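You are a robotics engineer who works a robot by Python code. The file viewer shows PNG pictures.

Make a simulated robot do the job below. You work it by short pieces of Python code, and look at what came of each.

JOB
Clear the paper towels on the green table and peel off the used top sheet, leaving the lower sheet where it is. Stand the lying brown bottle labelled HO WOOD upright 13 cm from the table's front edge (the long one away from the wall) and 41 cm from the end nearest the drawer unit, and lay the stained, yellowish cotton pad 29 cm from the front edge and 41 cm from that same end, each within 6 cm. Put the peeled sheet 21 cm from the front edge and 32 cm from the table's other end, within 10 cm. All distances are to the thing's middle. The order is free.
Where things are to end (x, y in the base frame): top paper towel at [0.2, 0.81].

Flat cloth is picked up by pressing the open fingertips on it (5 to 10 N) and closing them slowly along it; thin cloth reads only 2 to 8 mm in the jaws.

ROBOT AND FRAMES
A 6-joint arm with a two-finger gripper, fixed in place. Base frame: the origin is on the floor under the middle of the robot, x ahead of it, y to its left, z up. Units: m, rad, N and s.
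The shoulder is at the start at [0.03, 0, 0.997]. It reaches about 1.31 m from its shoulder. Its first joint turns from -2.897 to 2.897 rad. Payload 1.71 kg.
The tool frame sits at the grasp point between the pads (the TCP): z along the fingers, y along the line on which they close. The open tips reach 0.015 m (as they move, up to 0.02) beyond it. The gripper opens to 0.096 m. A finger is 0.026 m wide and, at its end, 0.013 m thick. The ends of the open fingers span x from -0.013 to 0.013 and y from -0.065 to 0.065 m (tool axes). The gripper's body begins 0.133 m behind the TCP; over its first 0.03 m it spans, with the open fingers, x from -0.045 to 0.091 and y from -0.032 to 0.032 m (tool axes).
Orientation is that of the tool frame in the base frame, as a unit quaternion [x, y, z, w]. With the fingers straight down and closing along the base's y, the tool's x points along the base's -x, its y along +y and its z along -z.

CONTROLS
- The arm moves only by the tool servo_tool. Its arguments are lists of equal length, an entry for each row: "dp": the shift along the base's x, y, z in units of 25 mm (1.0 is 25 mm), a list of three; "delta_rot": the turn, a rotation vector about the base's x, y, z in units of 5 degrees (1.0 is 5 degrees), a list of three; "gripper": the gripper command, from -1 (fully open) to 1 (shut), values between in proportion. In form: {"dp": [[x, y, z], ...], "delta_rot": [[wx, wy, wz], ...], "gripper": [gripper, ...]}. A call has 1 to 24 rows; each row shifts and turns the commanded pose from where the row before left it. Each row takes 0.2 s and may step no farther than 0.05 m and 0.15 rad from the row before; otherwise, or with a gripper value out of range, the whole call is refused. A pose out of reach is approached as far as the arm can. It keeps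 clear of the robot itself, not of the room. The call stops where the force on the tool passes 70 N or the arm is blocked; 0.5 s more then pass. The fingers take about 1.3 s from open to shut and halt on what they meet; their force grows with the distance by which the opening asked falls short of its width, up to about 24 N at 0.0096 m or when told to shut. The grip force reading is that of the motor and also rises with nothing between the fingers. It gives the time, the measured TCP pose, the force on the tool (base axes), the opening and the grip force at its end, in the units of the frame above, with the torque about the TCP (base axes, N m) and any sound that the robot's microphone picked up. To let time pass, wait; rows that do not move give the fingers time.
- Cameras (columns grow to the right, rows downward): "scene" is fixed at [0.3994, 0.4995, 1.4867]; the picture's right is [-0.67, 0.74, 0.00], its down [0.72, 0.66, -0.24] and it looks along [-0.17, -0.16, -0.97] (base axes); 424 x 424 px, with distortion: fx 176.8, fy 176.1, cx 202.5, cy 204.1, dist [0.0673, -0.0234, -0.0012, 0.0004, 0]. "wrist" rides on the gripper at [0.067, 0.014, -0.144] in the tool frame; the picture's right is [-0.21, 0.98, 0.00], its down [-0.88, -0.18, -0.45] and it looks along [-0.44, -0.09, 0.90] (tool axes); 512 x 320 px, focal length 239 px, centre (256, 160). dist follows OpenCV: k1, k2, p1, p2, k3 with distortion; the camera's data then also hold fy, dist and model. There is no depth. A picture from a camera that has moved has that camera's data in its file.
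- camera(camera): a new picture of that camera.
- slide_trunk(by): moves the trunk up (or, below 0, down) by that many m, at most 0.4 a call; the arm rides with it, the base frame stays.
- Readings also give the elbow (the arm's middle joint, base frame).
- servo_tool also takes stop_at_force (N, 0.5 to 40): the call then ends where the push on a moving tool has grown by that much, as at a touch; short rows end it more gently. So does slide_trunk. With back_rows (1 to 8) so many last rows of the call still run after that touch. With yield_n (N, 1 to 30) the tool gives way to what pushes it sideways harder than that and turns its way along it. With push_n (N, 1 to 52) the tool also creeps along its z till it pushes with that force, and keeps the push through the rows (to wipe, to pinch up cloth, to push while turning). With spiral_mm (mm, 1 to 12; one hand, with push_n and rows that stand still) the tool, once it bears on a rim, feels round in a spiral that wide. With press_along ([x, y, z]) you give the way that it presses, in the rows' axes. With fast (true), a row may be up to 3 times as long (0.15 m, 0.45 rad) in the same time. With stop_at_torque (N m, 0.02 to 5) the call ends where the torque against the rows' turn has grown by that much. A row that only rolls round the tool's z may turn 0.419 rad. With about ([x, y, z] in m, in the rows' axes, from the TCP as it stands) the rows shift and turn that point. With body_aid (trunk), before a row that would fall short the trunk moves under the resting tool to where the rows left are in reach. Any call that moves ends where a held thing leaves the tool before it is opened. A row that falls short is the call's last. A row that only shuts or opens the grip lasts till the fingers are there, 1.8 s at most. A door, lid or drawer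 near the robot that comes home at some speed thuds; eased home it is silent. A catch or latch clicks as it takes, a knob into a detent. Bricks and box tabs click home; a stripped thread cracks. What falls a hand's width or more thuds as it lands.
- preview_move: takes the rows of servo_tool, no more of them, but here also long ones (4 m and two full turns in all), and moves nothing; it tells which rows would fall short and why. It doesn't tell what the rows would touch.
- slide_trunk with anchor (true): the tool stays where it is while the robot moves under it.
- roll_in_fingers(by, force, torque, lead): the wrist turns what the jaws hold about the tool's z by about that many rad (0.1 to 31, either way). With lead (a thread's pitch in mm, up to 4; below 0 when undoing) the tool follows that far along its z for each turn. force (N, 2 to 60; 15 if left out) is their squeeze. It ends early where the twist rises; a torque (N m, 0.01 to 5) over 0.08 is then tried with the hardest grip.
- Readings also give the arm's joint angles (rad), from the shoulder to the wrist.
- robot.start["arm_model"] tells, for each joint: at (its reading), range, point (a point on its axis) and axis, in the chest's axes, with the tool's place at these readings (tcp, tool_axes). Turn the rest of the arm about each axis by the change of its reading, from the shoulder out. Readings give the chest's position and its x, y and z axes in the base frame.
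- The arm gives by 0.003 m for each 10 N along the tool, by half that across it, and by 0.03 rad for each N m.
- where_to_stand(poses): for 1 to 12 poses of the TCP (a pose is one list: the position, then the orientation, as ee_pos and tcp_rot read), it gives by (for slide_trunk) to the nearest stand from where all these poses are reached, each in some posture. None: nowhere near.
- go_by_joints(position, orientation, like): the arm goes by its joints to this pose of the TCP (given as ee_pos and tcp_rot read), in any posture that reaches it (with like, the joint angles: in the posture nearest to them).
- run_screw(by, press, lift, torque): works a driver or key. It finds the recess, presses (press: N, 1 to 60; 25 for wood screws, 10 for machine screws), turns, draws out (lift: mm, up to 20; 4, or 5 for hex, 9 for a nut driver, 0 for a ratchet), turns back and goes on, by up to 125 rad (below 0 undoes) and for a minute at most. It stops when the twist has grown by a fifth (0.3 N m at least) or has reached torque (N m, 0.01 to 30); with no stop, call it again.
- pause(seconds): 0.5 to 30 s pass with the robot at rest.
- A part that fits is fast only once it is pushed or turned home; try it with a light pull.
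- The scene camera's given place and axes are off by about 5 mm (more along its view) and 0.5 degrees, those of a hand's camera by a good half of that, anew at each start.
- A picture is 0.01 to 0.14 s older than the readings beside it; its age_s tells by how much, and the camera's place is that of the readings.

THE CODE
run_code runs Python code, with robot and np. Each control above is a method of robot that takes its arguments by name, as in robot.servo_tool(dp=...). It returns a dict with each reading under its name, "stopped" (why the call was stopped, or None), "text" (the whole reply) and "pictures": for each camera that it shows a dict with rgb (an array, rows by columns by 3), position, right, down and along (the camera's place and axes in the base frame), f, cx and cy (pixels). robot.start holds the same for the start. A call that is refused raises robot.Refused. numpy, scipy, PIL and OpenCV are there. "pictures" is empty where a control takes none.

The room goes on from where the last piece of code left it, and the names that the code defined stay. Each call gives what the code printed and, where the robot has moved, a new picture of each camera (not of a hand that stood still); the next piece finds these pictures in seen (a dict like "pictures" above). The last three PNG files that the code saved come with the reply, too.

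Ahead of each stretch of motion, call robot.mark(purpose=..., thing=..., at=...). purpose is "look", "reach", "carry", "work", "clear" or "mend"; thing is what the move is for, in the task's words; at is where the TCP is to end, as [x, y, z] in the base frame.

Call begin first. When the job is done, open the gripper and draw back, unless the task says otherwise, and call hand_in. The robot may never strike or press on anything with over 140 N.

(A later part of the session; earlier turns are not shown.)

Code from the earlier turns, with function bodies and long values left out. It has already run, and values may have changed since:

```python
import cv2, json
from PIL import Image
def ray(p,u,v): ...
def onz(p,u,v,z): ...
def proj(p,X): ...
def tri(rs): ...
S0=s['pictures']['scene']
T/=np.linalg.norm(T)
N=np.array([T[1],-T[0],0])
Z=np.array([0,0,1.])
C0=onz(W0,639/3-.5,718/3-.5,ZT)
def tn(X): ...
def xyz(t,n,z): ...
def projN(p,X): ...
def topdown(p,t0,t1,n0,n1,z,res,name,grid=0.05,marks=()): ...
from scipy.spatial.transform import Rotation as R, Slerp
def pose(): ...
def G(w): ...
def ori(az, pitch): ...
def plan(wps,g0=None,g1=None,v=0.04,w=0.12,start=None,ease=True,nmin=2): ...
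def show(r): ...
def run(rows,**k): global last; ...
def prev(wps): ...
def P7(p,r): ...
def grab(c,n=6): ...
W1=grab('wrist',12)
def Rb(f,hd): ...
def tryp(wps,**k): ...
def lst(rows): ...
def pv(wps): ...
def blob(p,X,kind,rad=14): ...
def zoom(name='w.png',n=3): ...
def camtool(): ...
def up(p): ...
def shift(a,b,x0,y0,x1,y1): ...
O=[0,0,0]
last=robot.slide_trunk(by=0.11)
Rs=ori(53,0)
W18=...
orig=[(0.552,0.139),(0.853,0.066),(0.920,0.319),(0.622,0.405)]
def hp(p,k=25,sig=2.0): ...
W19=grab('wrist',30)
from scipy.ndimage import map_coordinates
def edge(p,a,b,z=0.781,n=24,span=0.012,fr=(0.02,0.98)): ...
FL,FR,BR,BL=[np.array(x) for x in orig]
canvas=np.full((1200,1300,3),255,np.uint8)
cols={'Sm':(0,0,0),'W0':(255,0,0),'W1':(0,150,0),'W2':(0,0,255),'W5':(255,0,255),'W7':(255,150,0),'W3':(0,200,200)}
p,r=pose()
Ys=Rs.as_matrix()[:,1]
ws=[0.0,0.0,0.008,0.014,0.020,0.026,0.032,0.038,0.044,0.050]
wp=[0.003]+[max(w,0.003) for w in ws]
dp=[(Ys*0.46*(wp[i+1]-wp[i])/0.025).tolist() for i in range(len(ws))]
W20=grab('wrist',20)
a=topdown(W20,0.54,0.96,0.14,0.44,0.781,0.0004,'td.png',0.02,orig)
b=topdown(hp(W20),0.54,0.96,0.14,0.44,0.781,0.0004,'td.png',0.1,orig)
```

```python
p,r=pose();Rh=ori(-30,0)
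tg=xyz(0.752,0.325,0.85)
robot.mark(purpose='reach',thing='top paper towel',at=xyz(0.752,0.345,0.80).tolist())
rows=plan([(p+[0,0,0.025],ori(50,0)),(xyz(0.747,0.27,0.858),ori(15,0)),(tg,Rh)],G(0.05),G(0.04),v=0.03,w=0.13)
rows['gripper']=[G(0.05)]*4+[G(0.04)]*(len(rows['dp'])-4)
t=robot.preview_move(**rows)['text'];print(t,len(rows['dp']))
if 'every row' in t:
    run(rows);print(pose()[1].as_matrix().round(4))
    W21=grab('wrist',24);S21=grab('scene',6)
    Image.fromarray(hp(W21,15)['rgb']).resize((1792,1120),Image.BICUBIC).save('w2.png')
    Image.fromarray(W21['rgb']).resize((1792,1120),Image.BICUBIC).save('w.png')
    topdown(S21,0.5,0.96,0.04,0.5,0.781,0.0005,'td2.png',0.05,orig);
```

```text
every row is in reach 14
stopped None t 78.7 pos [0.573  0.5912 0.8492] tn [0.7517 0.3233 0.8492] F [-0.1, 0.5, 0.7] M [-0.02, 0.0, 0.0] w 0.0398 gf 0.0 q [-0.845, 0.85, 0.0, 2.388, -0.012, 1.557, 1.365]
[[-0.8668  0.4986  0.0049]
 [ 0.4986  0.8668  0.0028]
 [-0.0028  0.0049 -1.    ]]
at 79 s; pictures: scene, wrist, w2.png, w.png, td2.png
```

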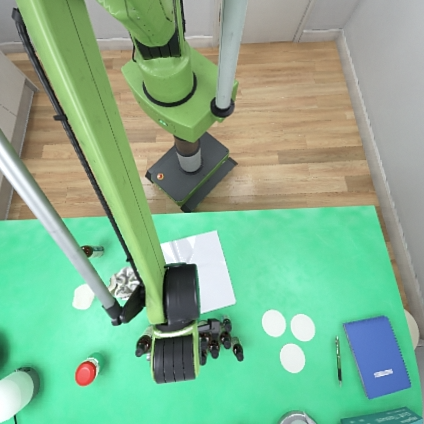

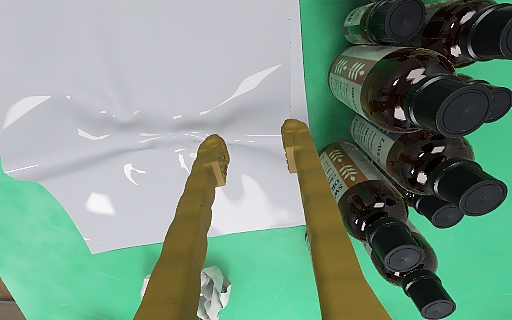

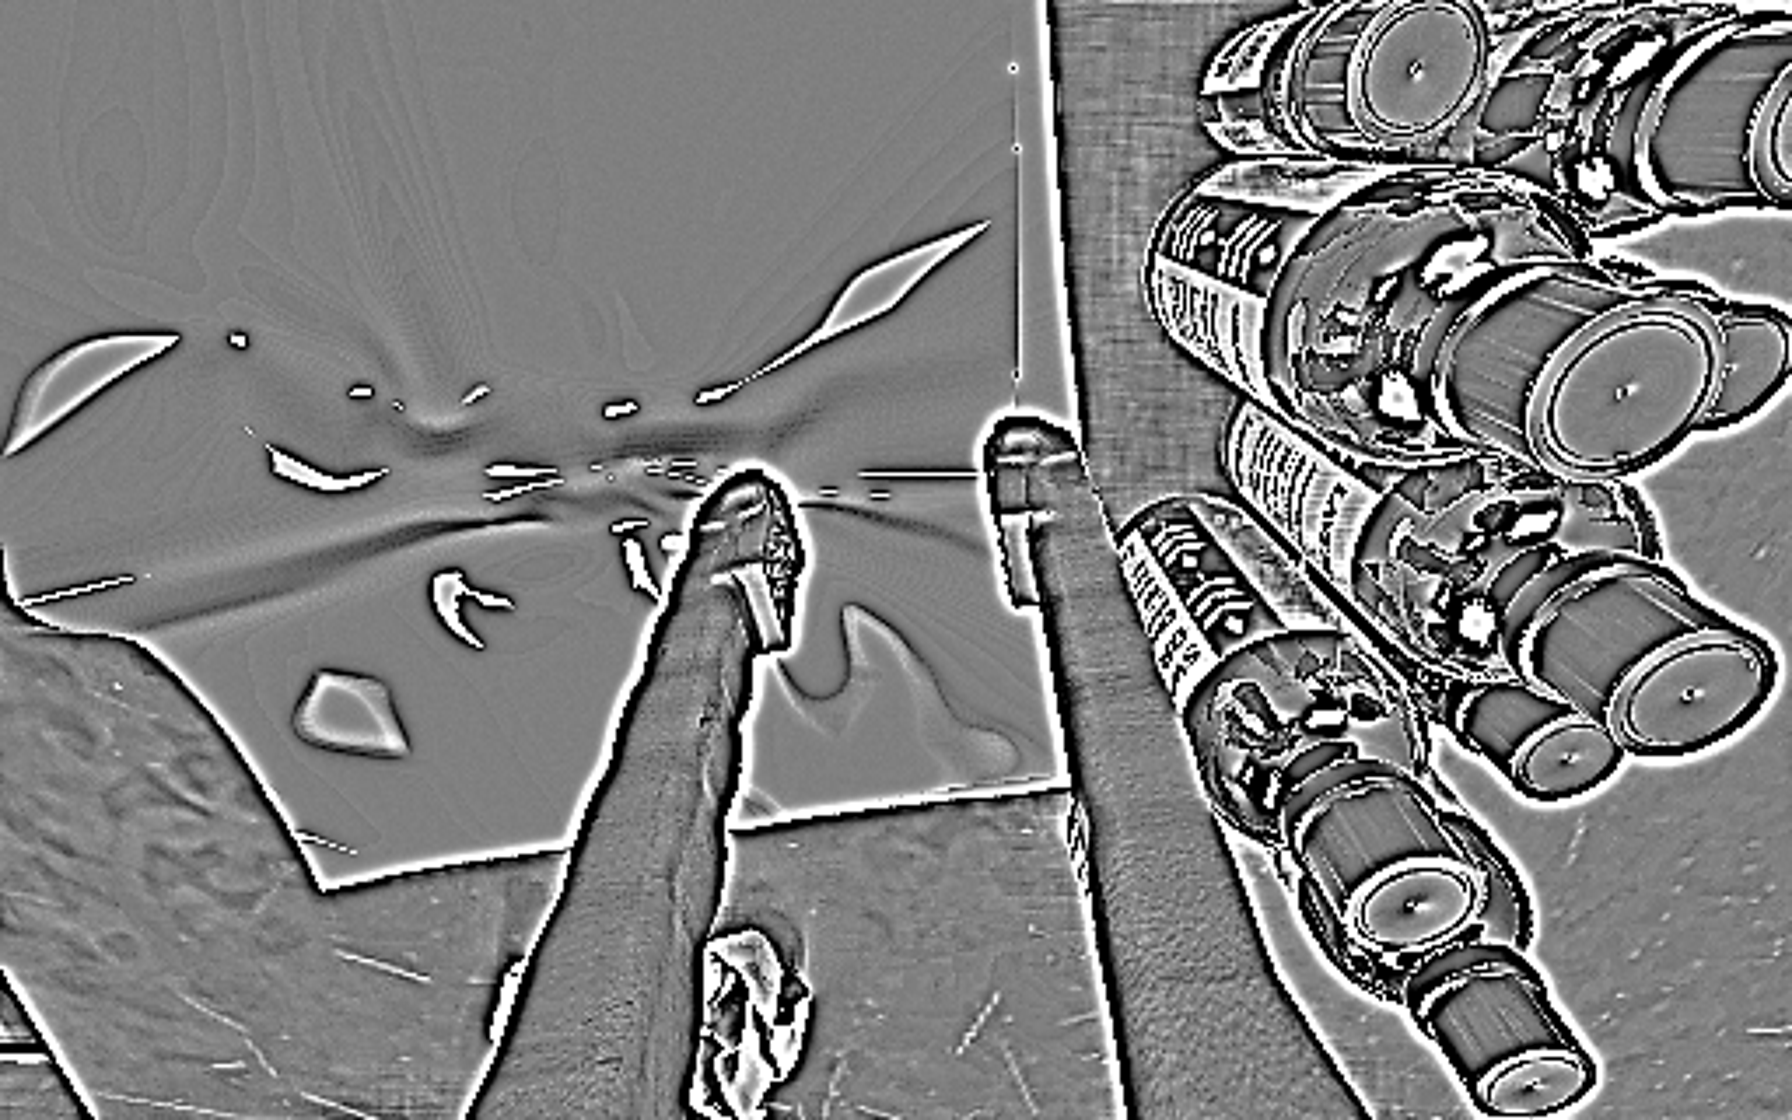

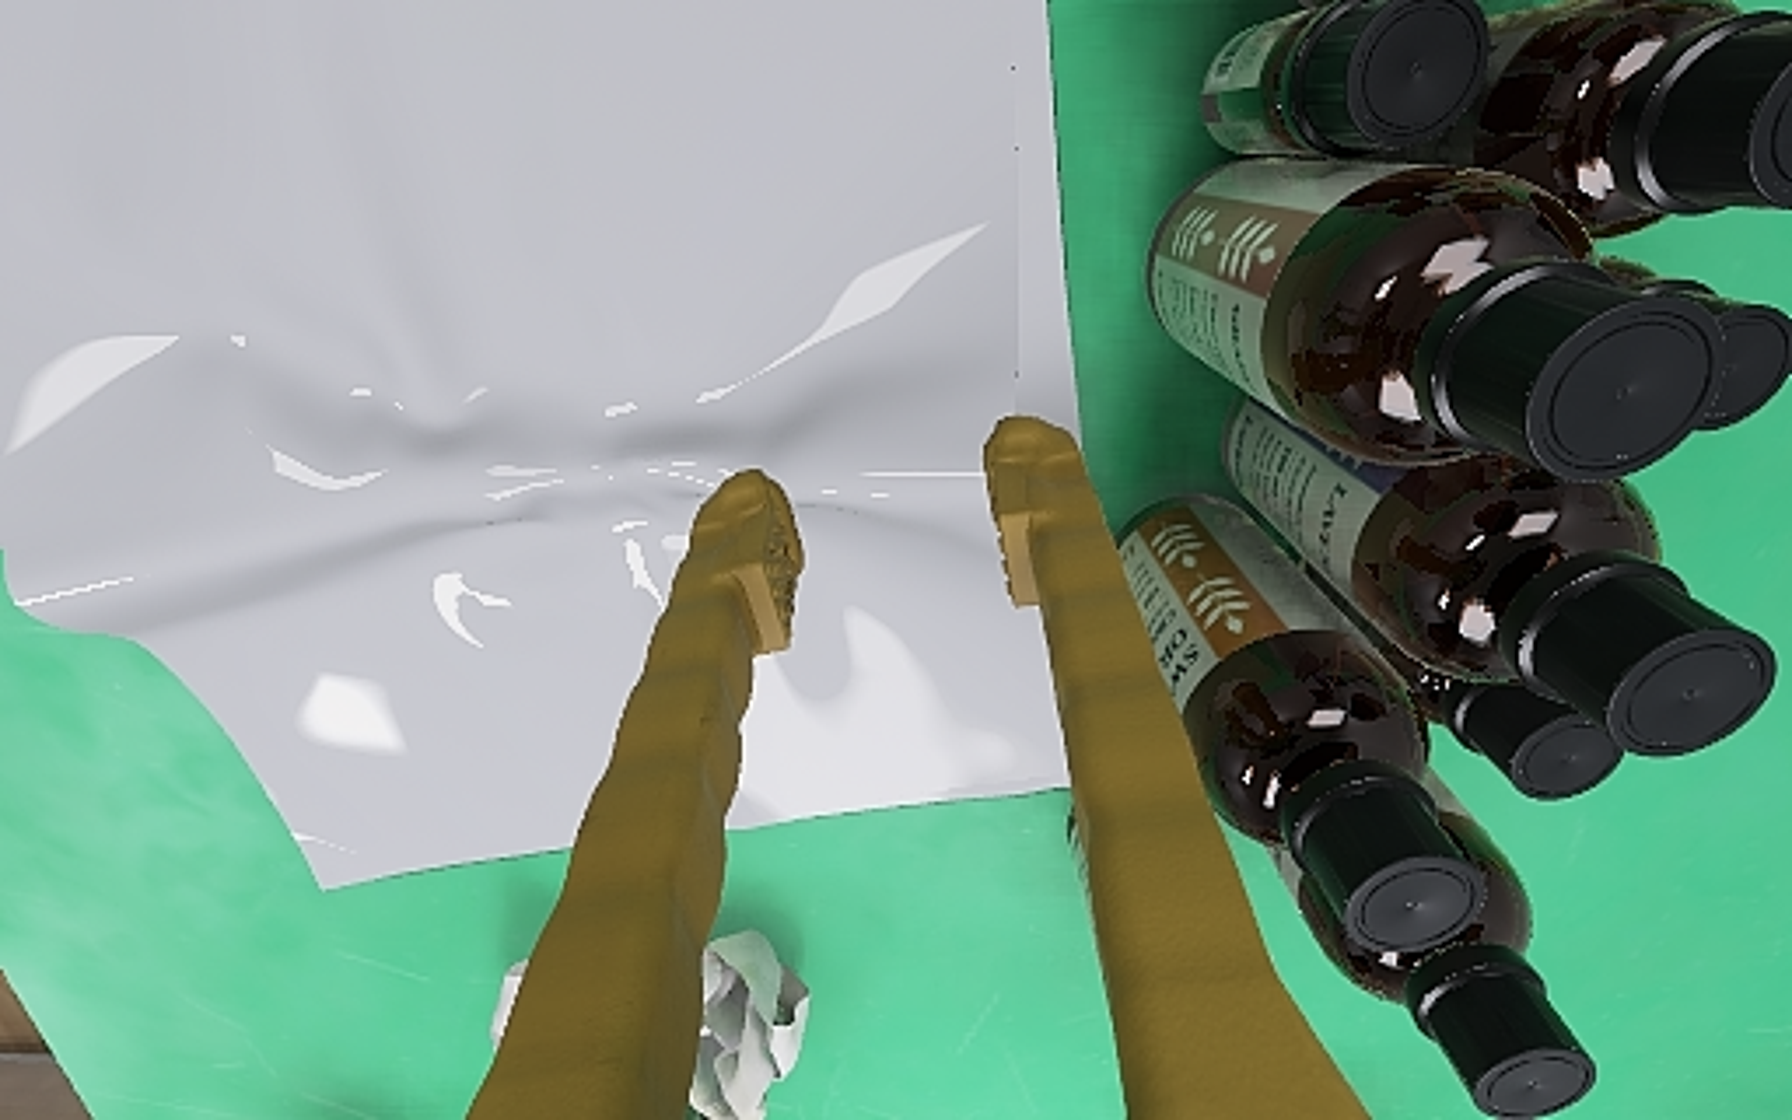

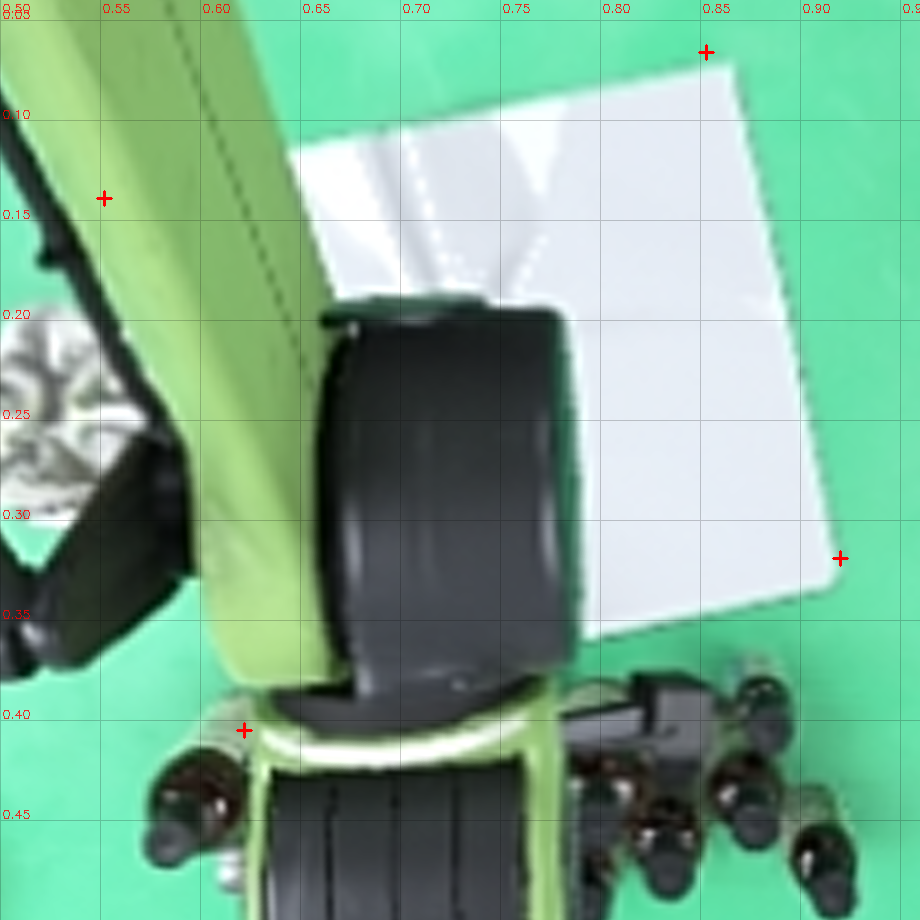

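```python
for z in (0.781,0.79):
    print(z,'top',[tn(onz(W21,u/3.5-.5,v/3.5-.5,z))[:2].round(4).tolist() for u,v in [(1013,68),(1017,148),(1018,260),(1016,375)]])
    print(z,'low',[tn(onz(W21,u/3.5-.5,v/3.5-.5,z))[:2].round(4).tolist() for u,v in [(1050,68),(1056,148),(1064,260),(1076,375),(1084,445)]])
E=dict(W21);E['rgb']=np.clip((W21['m']-np.array([195,196,203]))*6+128,0,255).astype(np.uint8)
topdown(E,0.66,0.88,0.26,0.44,0.781,0.0002,'td.png',0.01);
# bottle caps
for nm,a,b in [('grapefruit',(1622,390),(100+722/7,215+917/7)),('orange',(1412,904),(100+521/7,215+938/7)),('lavender',(1690,692),(100+626/7,215+1008/7))]:
    X,e=tri([ray(W21,a[0]/3.5-.5,a[1]/3.5-.5),ray(S0,b[0]-.5,b[1]-.5)]);print(nm,tn(X).round(4),np.round(e,4),tn(onz(W21,a[0]/3.5-.5,a[1]/3.5-.5,0.901)).round(4))
E=dict(W20);E['rgb']=np.clip((W20['m']-np.array([200,201,208]))*5+128,0,255).astype(np.uint8)
Image.fromarray(E['rgb'][200:320,170:420]).resize((1750,840),Image.BICUBIC).save('w.png')
```

```text
0.781 top [[0.8366, 0.3445], [0.8211, 0.3474], [0.7971, 0.3506], [0.7695, 0.3536]]
0.781 low [[0.8371, 0.3526], [0.8216, 0.3562], [0.7978, 0.3617], [0.7705, 0.3689], [0.7521, 0.3739]]
0.79 top [[0.8359, 0.3435], [0.821, 0.3462], [0.7981, 0.3493], [0.7717, 0.3522]]
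0.79 low [[0.8364, 0.3512], [0.8215, 0.3547], [0.7987, 0.3599], [0.7726, 0.3668], [0.755, 0.3716]]
grapefruit [0.7997 0.3992 0.9033] [0.0014 0.0014] [0.8005 0.402  0.901 ]
orange [0.7191 0.4048 0.9002] [0.0014 0.0014] [0.7202 0.4056 0.901 ]
lavender [0.7606 0.4285 0.901 ] [0.0011 0.0011] [0.7613 0.4294 0.901 ]
at 79 s; pictures: td.png, w.png
```

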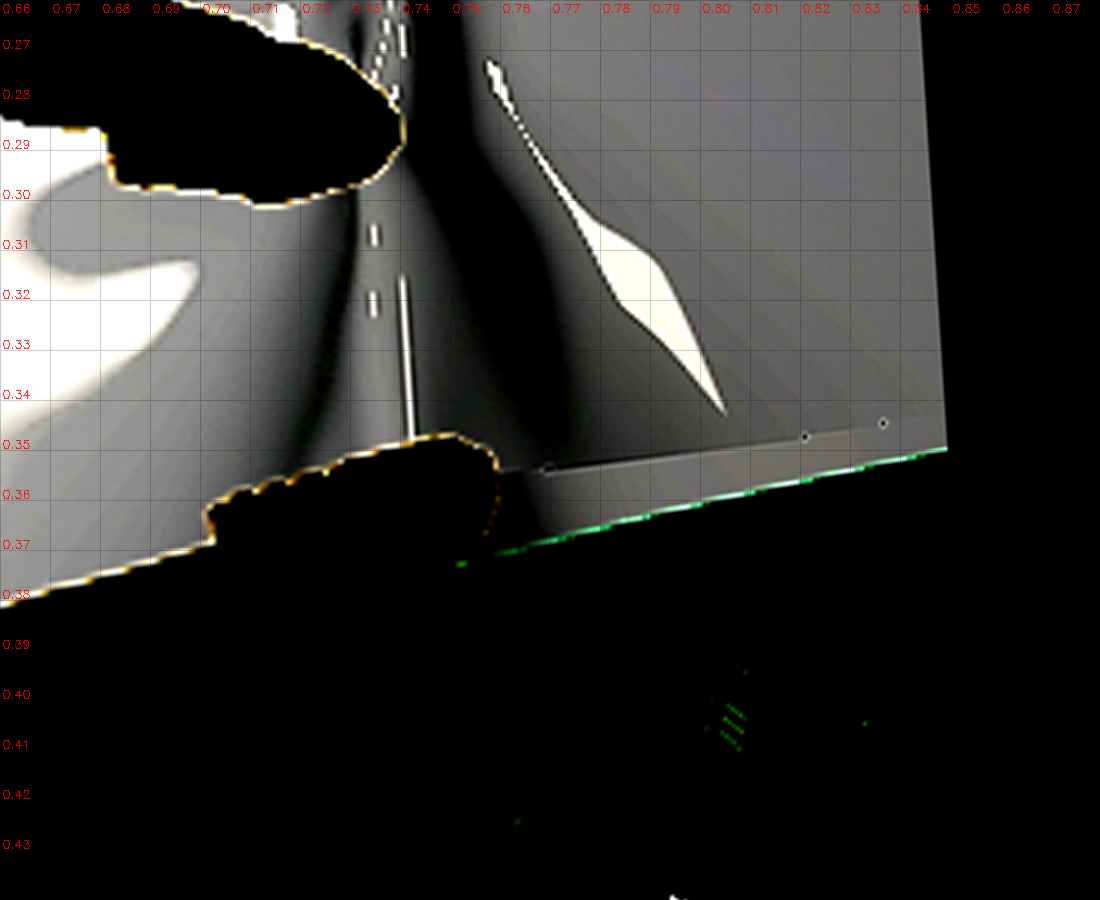

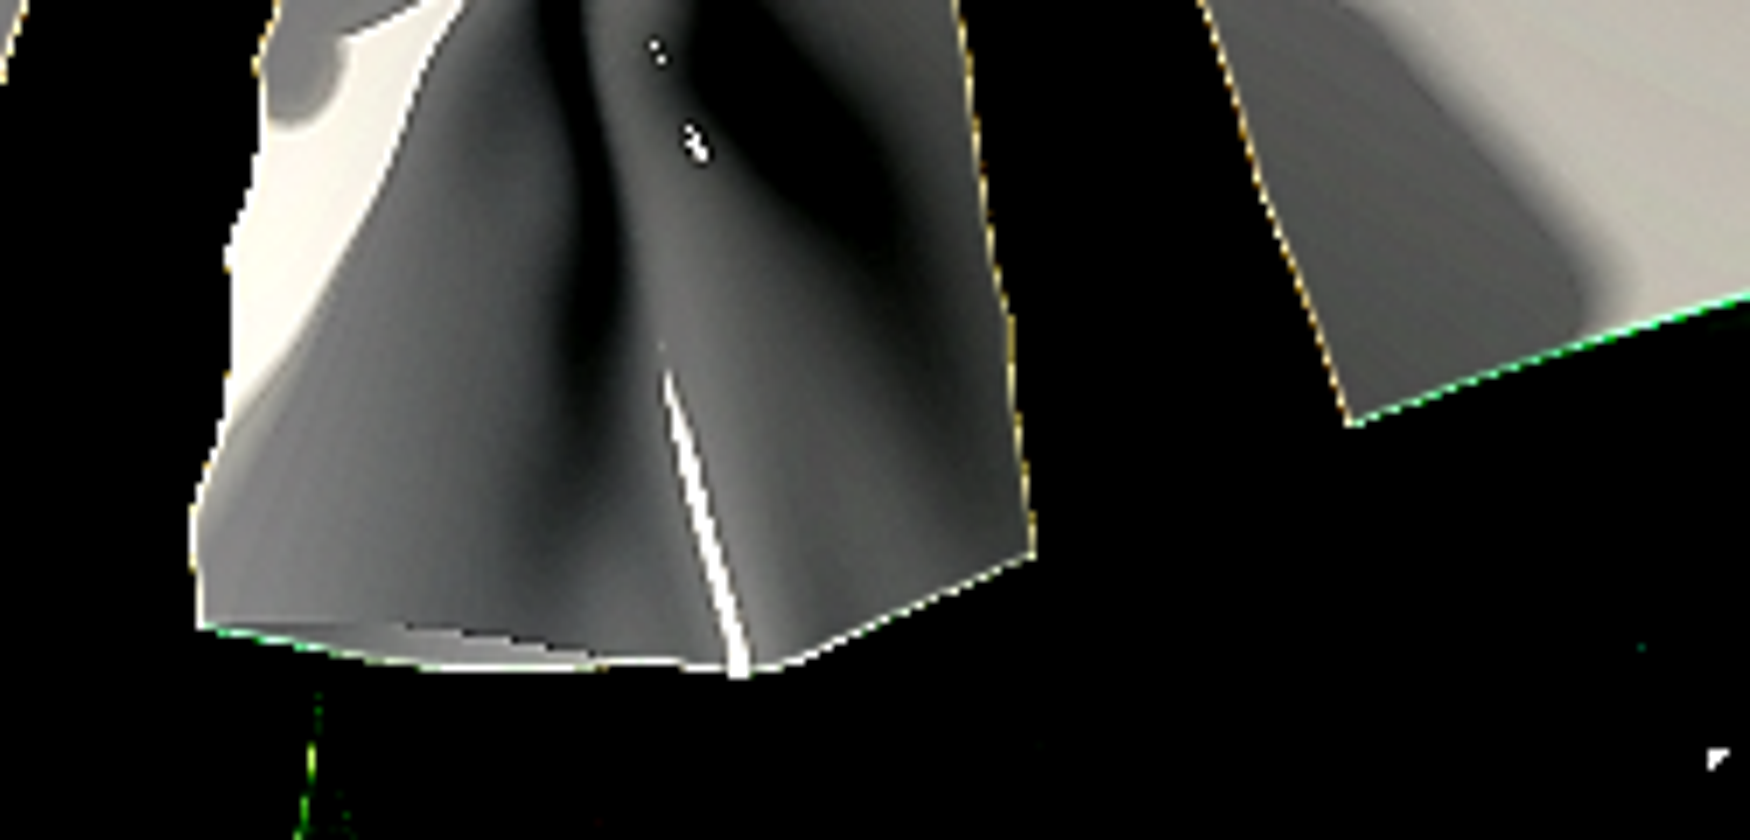

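```python
Rh0=ori(-33,0);Xh,Yh,_=Rh0.as_matrix().T
tv=np.cross(Yh,Z)   # + raises the +y (far) finger
Rh=R.from_rotvec(-0.013*tv)*Rh0
tg=xyz(0.770,0.3375,0.809)
robot.mark(purpose='reach',thing='top paper towel',at=(tg-[0,0,0.008]).tolist())
rows=plan([(tg+[0,0,0.018],Rh),(tg,Rh)],G(0.04),v=0.014,w=0.1)
run(rows);print(pose()[1].as_matrix().round(4))
def look(n=16,name='w.png',gain=4):
    W=grab('wrist',n);m=W['m'];p,r=pose()
    bg=np.median(m[20:60,200:260].reshape(-1,3),0)
    e=np.where((m[...,2:3]>150)&(m[...,0:1]>150),np.clip((m-bg)*gain+170,0,255),m).astype(np.uint8)
    im=cv2.resize(e[20:220,150:400],None,fx=6,fy=6,interpolation=cv2.INTER_CUBIC)
    w=last['grip_width'];yi=w/2+(w-0.03)*0.06
    for x in np.arange(-0.01,0.051,0.01):
        for y,c in ((yi,(255,0,0)),(yi+0.013,(0,0,255))):
            X=p+r.apply([x,y,0.019]);X[2]=0.781
            u,v=proj(W,X);cv2.circle(im,(int((u-150+.5)*6),int((v-20+.5)*6)),3,c,-1)
    Image.fromarray(im).save(name);return W
W22=look()
```

```text
stopped None t 80.3 pos [0.5696 0.6142 0.8075] tn [0.7704 0.3371 0.8075] F [0.6, 0.4, 0.1] M [0.02, -0.03, 0.02] w 0.0398 gf 0.0 q [-0.864, 0.939, 0.0, 2.407, -0.009, 1.574, 1.442]
[[-0.8377  0.5461 -0.0124]
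 [ 0.5462  0.8377 -0.0067]
 [ 0.0067 -0.0124 -0.9999]]
at 80 s; pictures: scene, wrist, w.png
```

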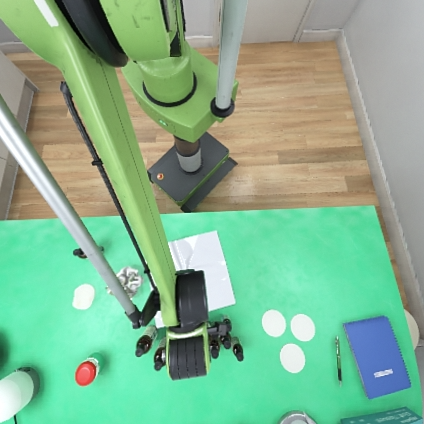

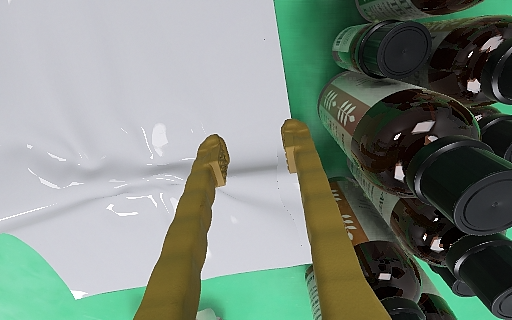

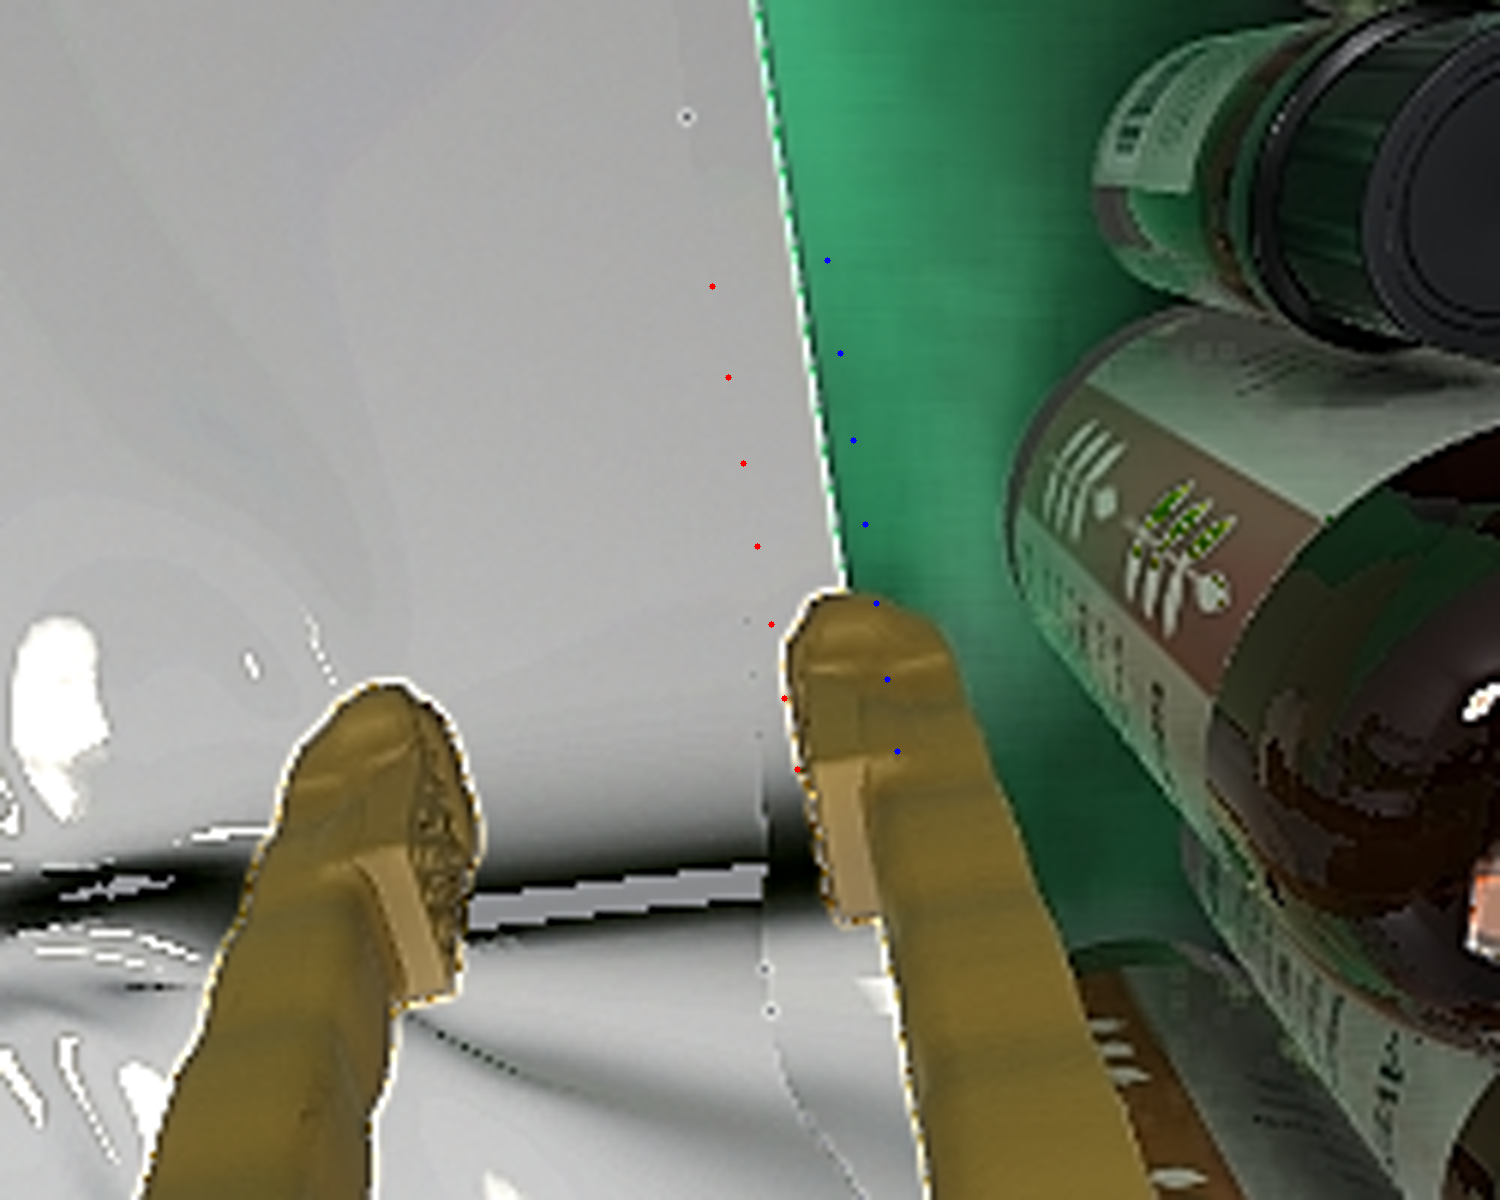

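```python
rows=dict(dp=[(-0.001*Yh/0.025+np.array([0,0,-0.003/0.025])).tolist()]+[[0,0,-0.06]]*5,delta_rot=[O]*6,gripper=[G(0.04)]*6)
run(rows,stop_at_force=6)
def bal():
    F=np.array(last['contact_force']);M=np.array(last['ft_torque'])
    print('Fz',F[2],'Fy',(F@Yh).round(2),'load offset along y (+ far)',((M@tv-0.0195*(F@Yh))/max(F[2],.5)).round(4),'tilt',pose()[1].as_matrix()[2,1].round(4))
bal()
W23=look()
rr=[robot.camera(camera='wrist') for i in range(2)];print([k for k in rr[0]])
```

```text
stopped stopped in row 6: the force on the tool changed by as much as was asked; the commanded pose now lies on the row's line, as far along as the tool got t 82.2 pos [0.5707 0.6133 0.801 ] tn [0.769  0.3372 0.801 ] F [-0.2, 0.2, -0.3] M [-0.03, -0.03, -0.02] w 0.0398 gf 0.1 q [-0.862, 0.946, 0.0, 2.419, -0.009, 1.574, 1.44]
Fz -0.3 Fy 0.06 load offset along y (+ far) -0.0199 tilt -0.0119
['stopped', 'text', 'taken', 'pictures']
at 82 s; pictures: scene, wrist, w.png
```

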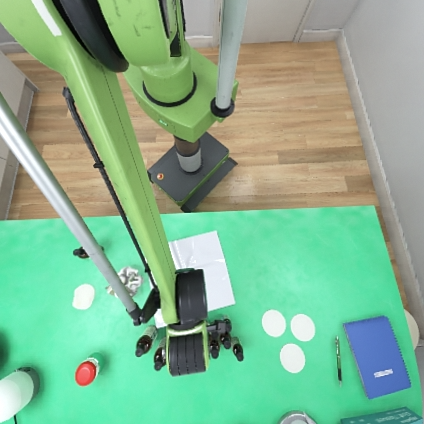

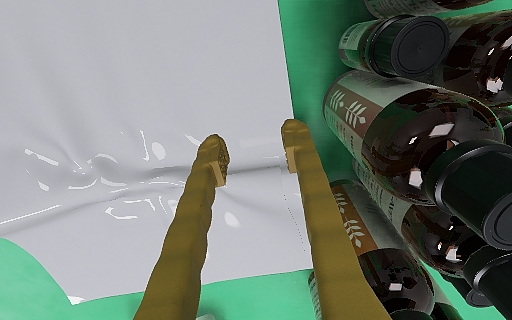

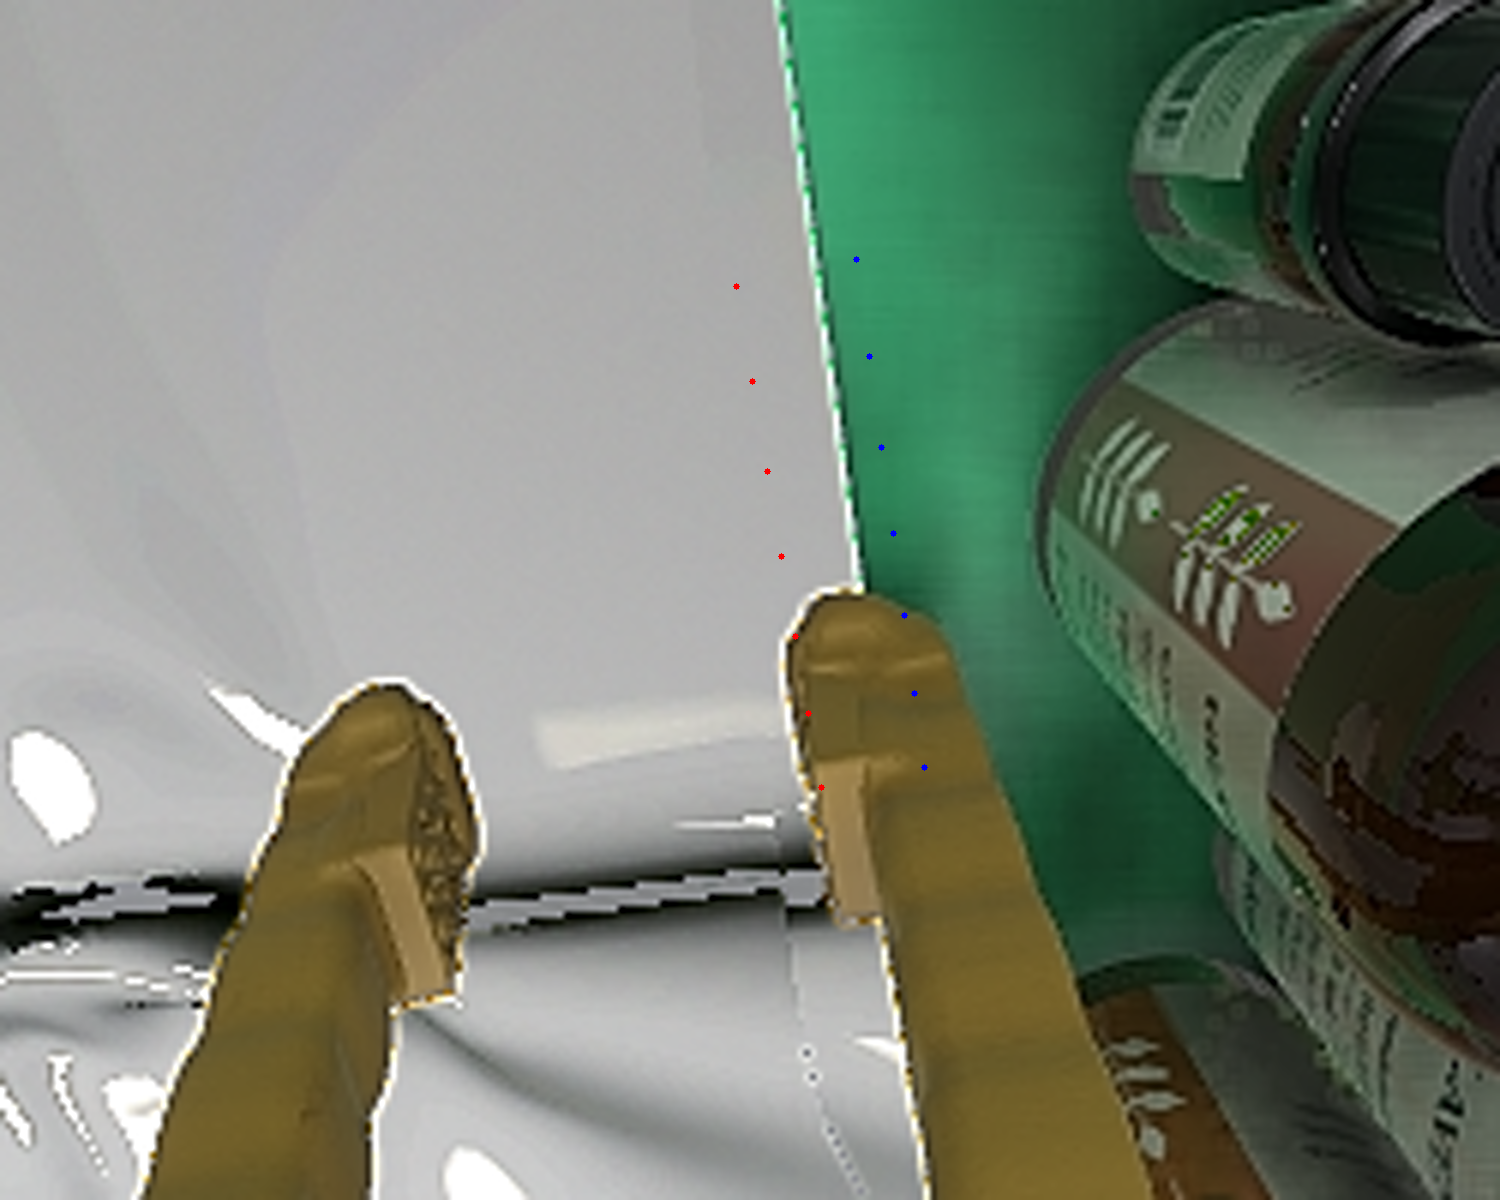

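```python
robot.mark(purpose='work',thing='top paper towel',at=(pose()[0]-0.028*Yh).tolist())
run(dict(dp=[O]*4,delta_rot=[O]*4,gripper=[G(0.04)]*4),push_n=8);bal();print(last['text'])
W24=look()
```

```text
stopped None t 83.2 pos [0.5706 0.6135 0.8007] tn [0.7692 0.3373 0.8007] F [1.5, 0.0, 7.8] M [0.09, -0.09, -0.02] w 0.0398 gf 0.0 q [-0.862, 0.946, 0.0, 2.421, -0.009, 1.571, 1.442]
Fz 7.8 Fy 0.82 load offset along y (+ far) 0.0139 tilt -0.0094
clock: 83.2
ee_pos: [0.5706, 0.6135, 0.8007]
tcp_rot: [0.285, 0.958, -0.004, -0.003]
contact_force: [1.5, 0.0, 7.8]
mean force: [0.62, -0.3, 6.59]
ft_torque: [0.09, -0.09, -0.02]
grip_width: 0.0398
grasp_force: 0.0
joint angles: [-0.862, 0.946, 0.0, 2.421, -0.009, 1.571, 1.442]
elbow: [0.293, 0.3061, 1.4083]
joints allow a turn about the tool's z of: [1.571, -4.363]
trunk travel left (down, up): [-0.283, 0.107]
chest position: [0.0181, -0.0001, 1.1152]
chest axes: [[0.9999, 0.0, -0.0155], [0.0, 1.0, 0.0002], [0.0155, -0.0002, 0.9999]]
at 83 s; pictures: scene, wrist, w.png
```

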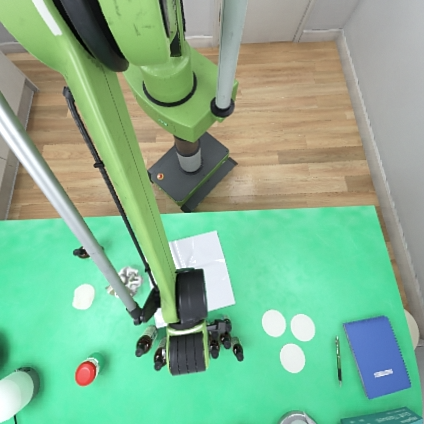

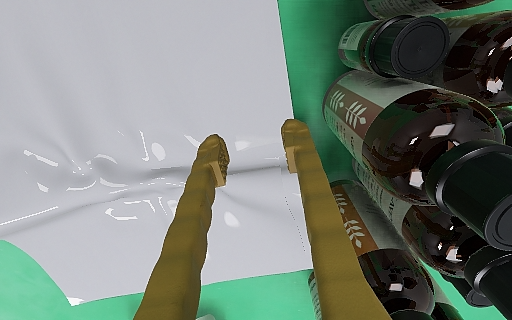

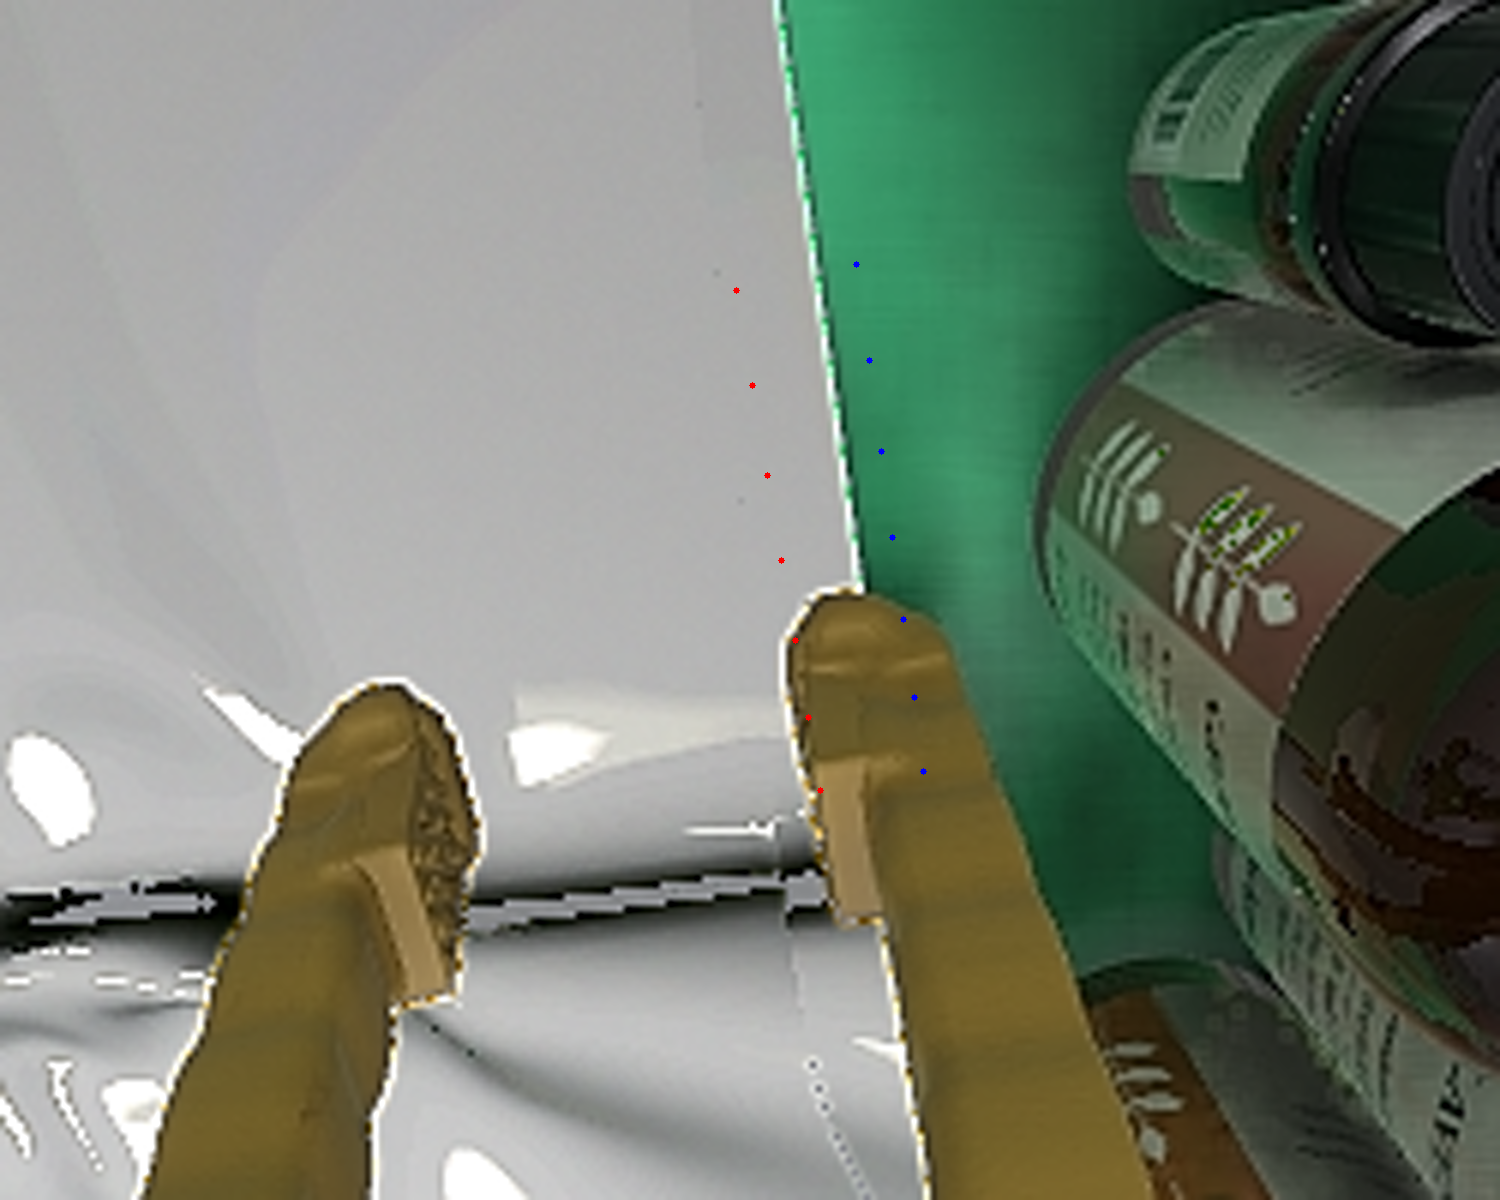

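```python
def ext(w): return 0.0199-(w/2-0.012)**2/0.26
def spread(w0,ws,dt,f=8):
    wp=[w0]+ws
    dp=[((-Yh*0.54*(wp[i+1]-wp[i])+Z*(ext(wp[i+1])-ext(wp[i])))/0.025).tolist() for i in range(len(ws))]
    dr=[(tv*dt/len(ws)/np.radians(5)).tolist()]*len(ws)
    run(dict(dp=dp,delta_rot=dr,gripper=[G(w) for w in ws]),push_n=f);bal()
spread(0.04,[0.044,0.048,0.052,0.056,0.060],0.005)
W25=look()
Image.fromarray(hp(W25,15)['rgb']).resize((1536,960),Image.BICUBIC).save('w2.png')
```

```text
stopped None t 84.5 pos [0.5643 0.6035 0.7998] tn [0.7666 0.3258 0.7998] F [1.6, 1.4, 7.5] M [0.08, -0.04, 0.0] w 0.0602 gf 0.1 q [-0.862, 0.934, 0.0, 2.443, -0.009, 1.567, 1.442]
Fz 7.5 Fy 2.05 load offset along y (+ far) 0.0065 tilt -0.005
at 84 s; pictures: scene, wrist, w.png, w2.png
```

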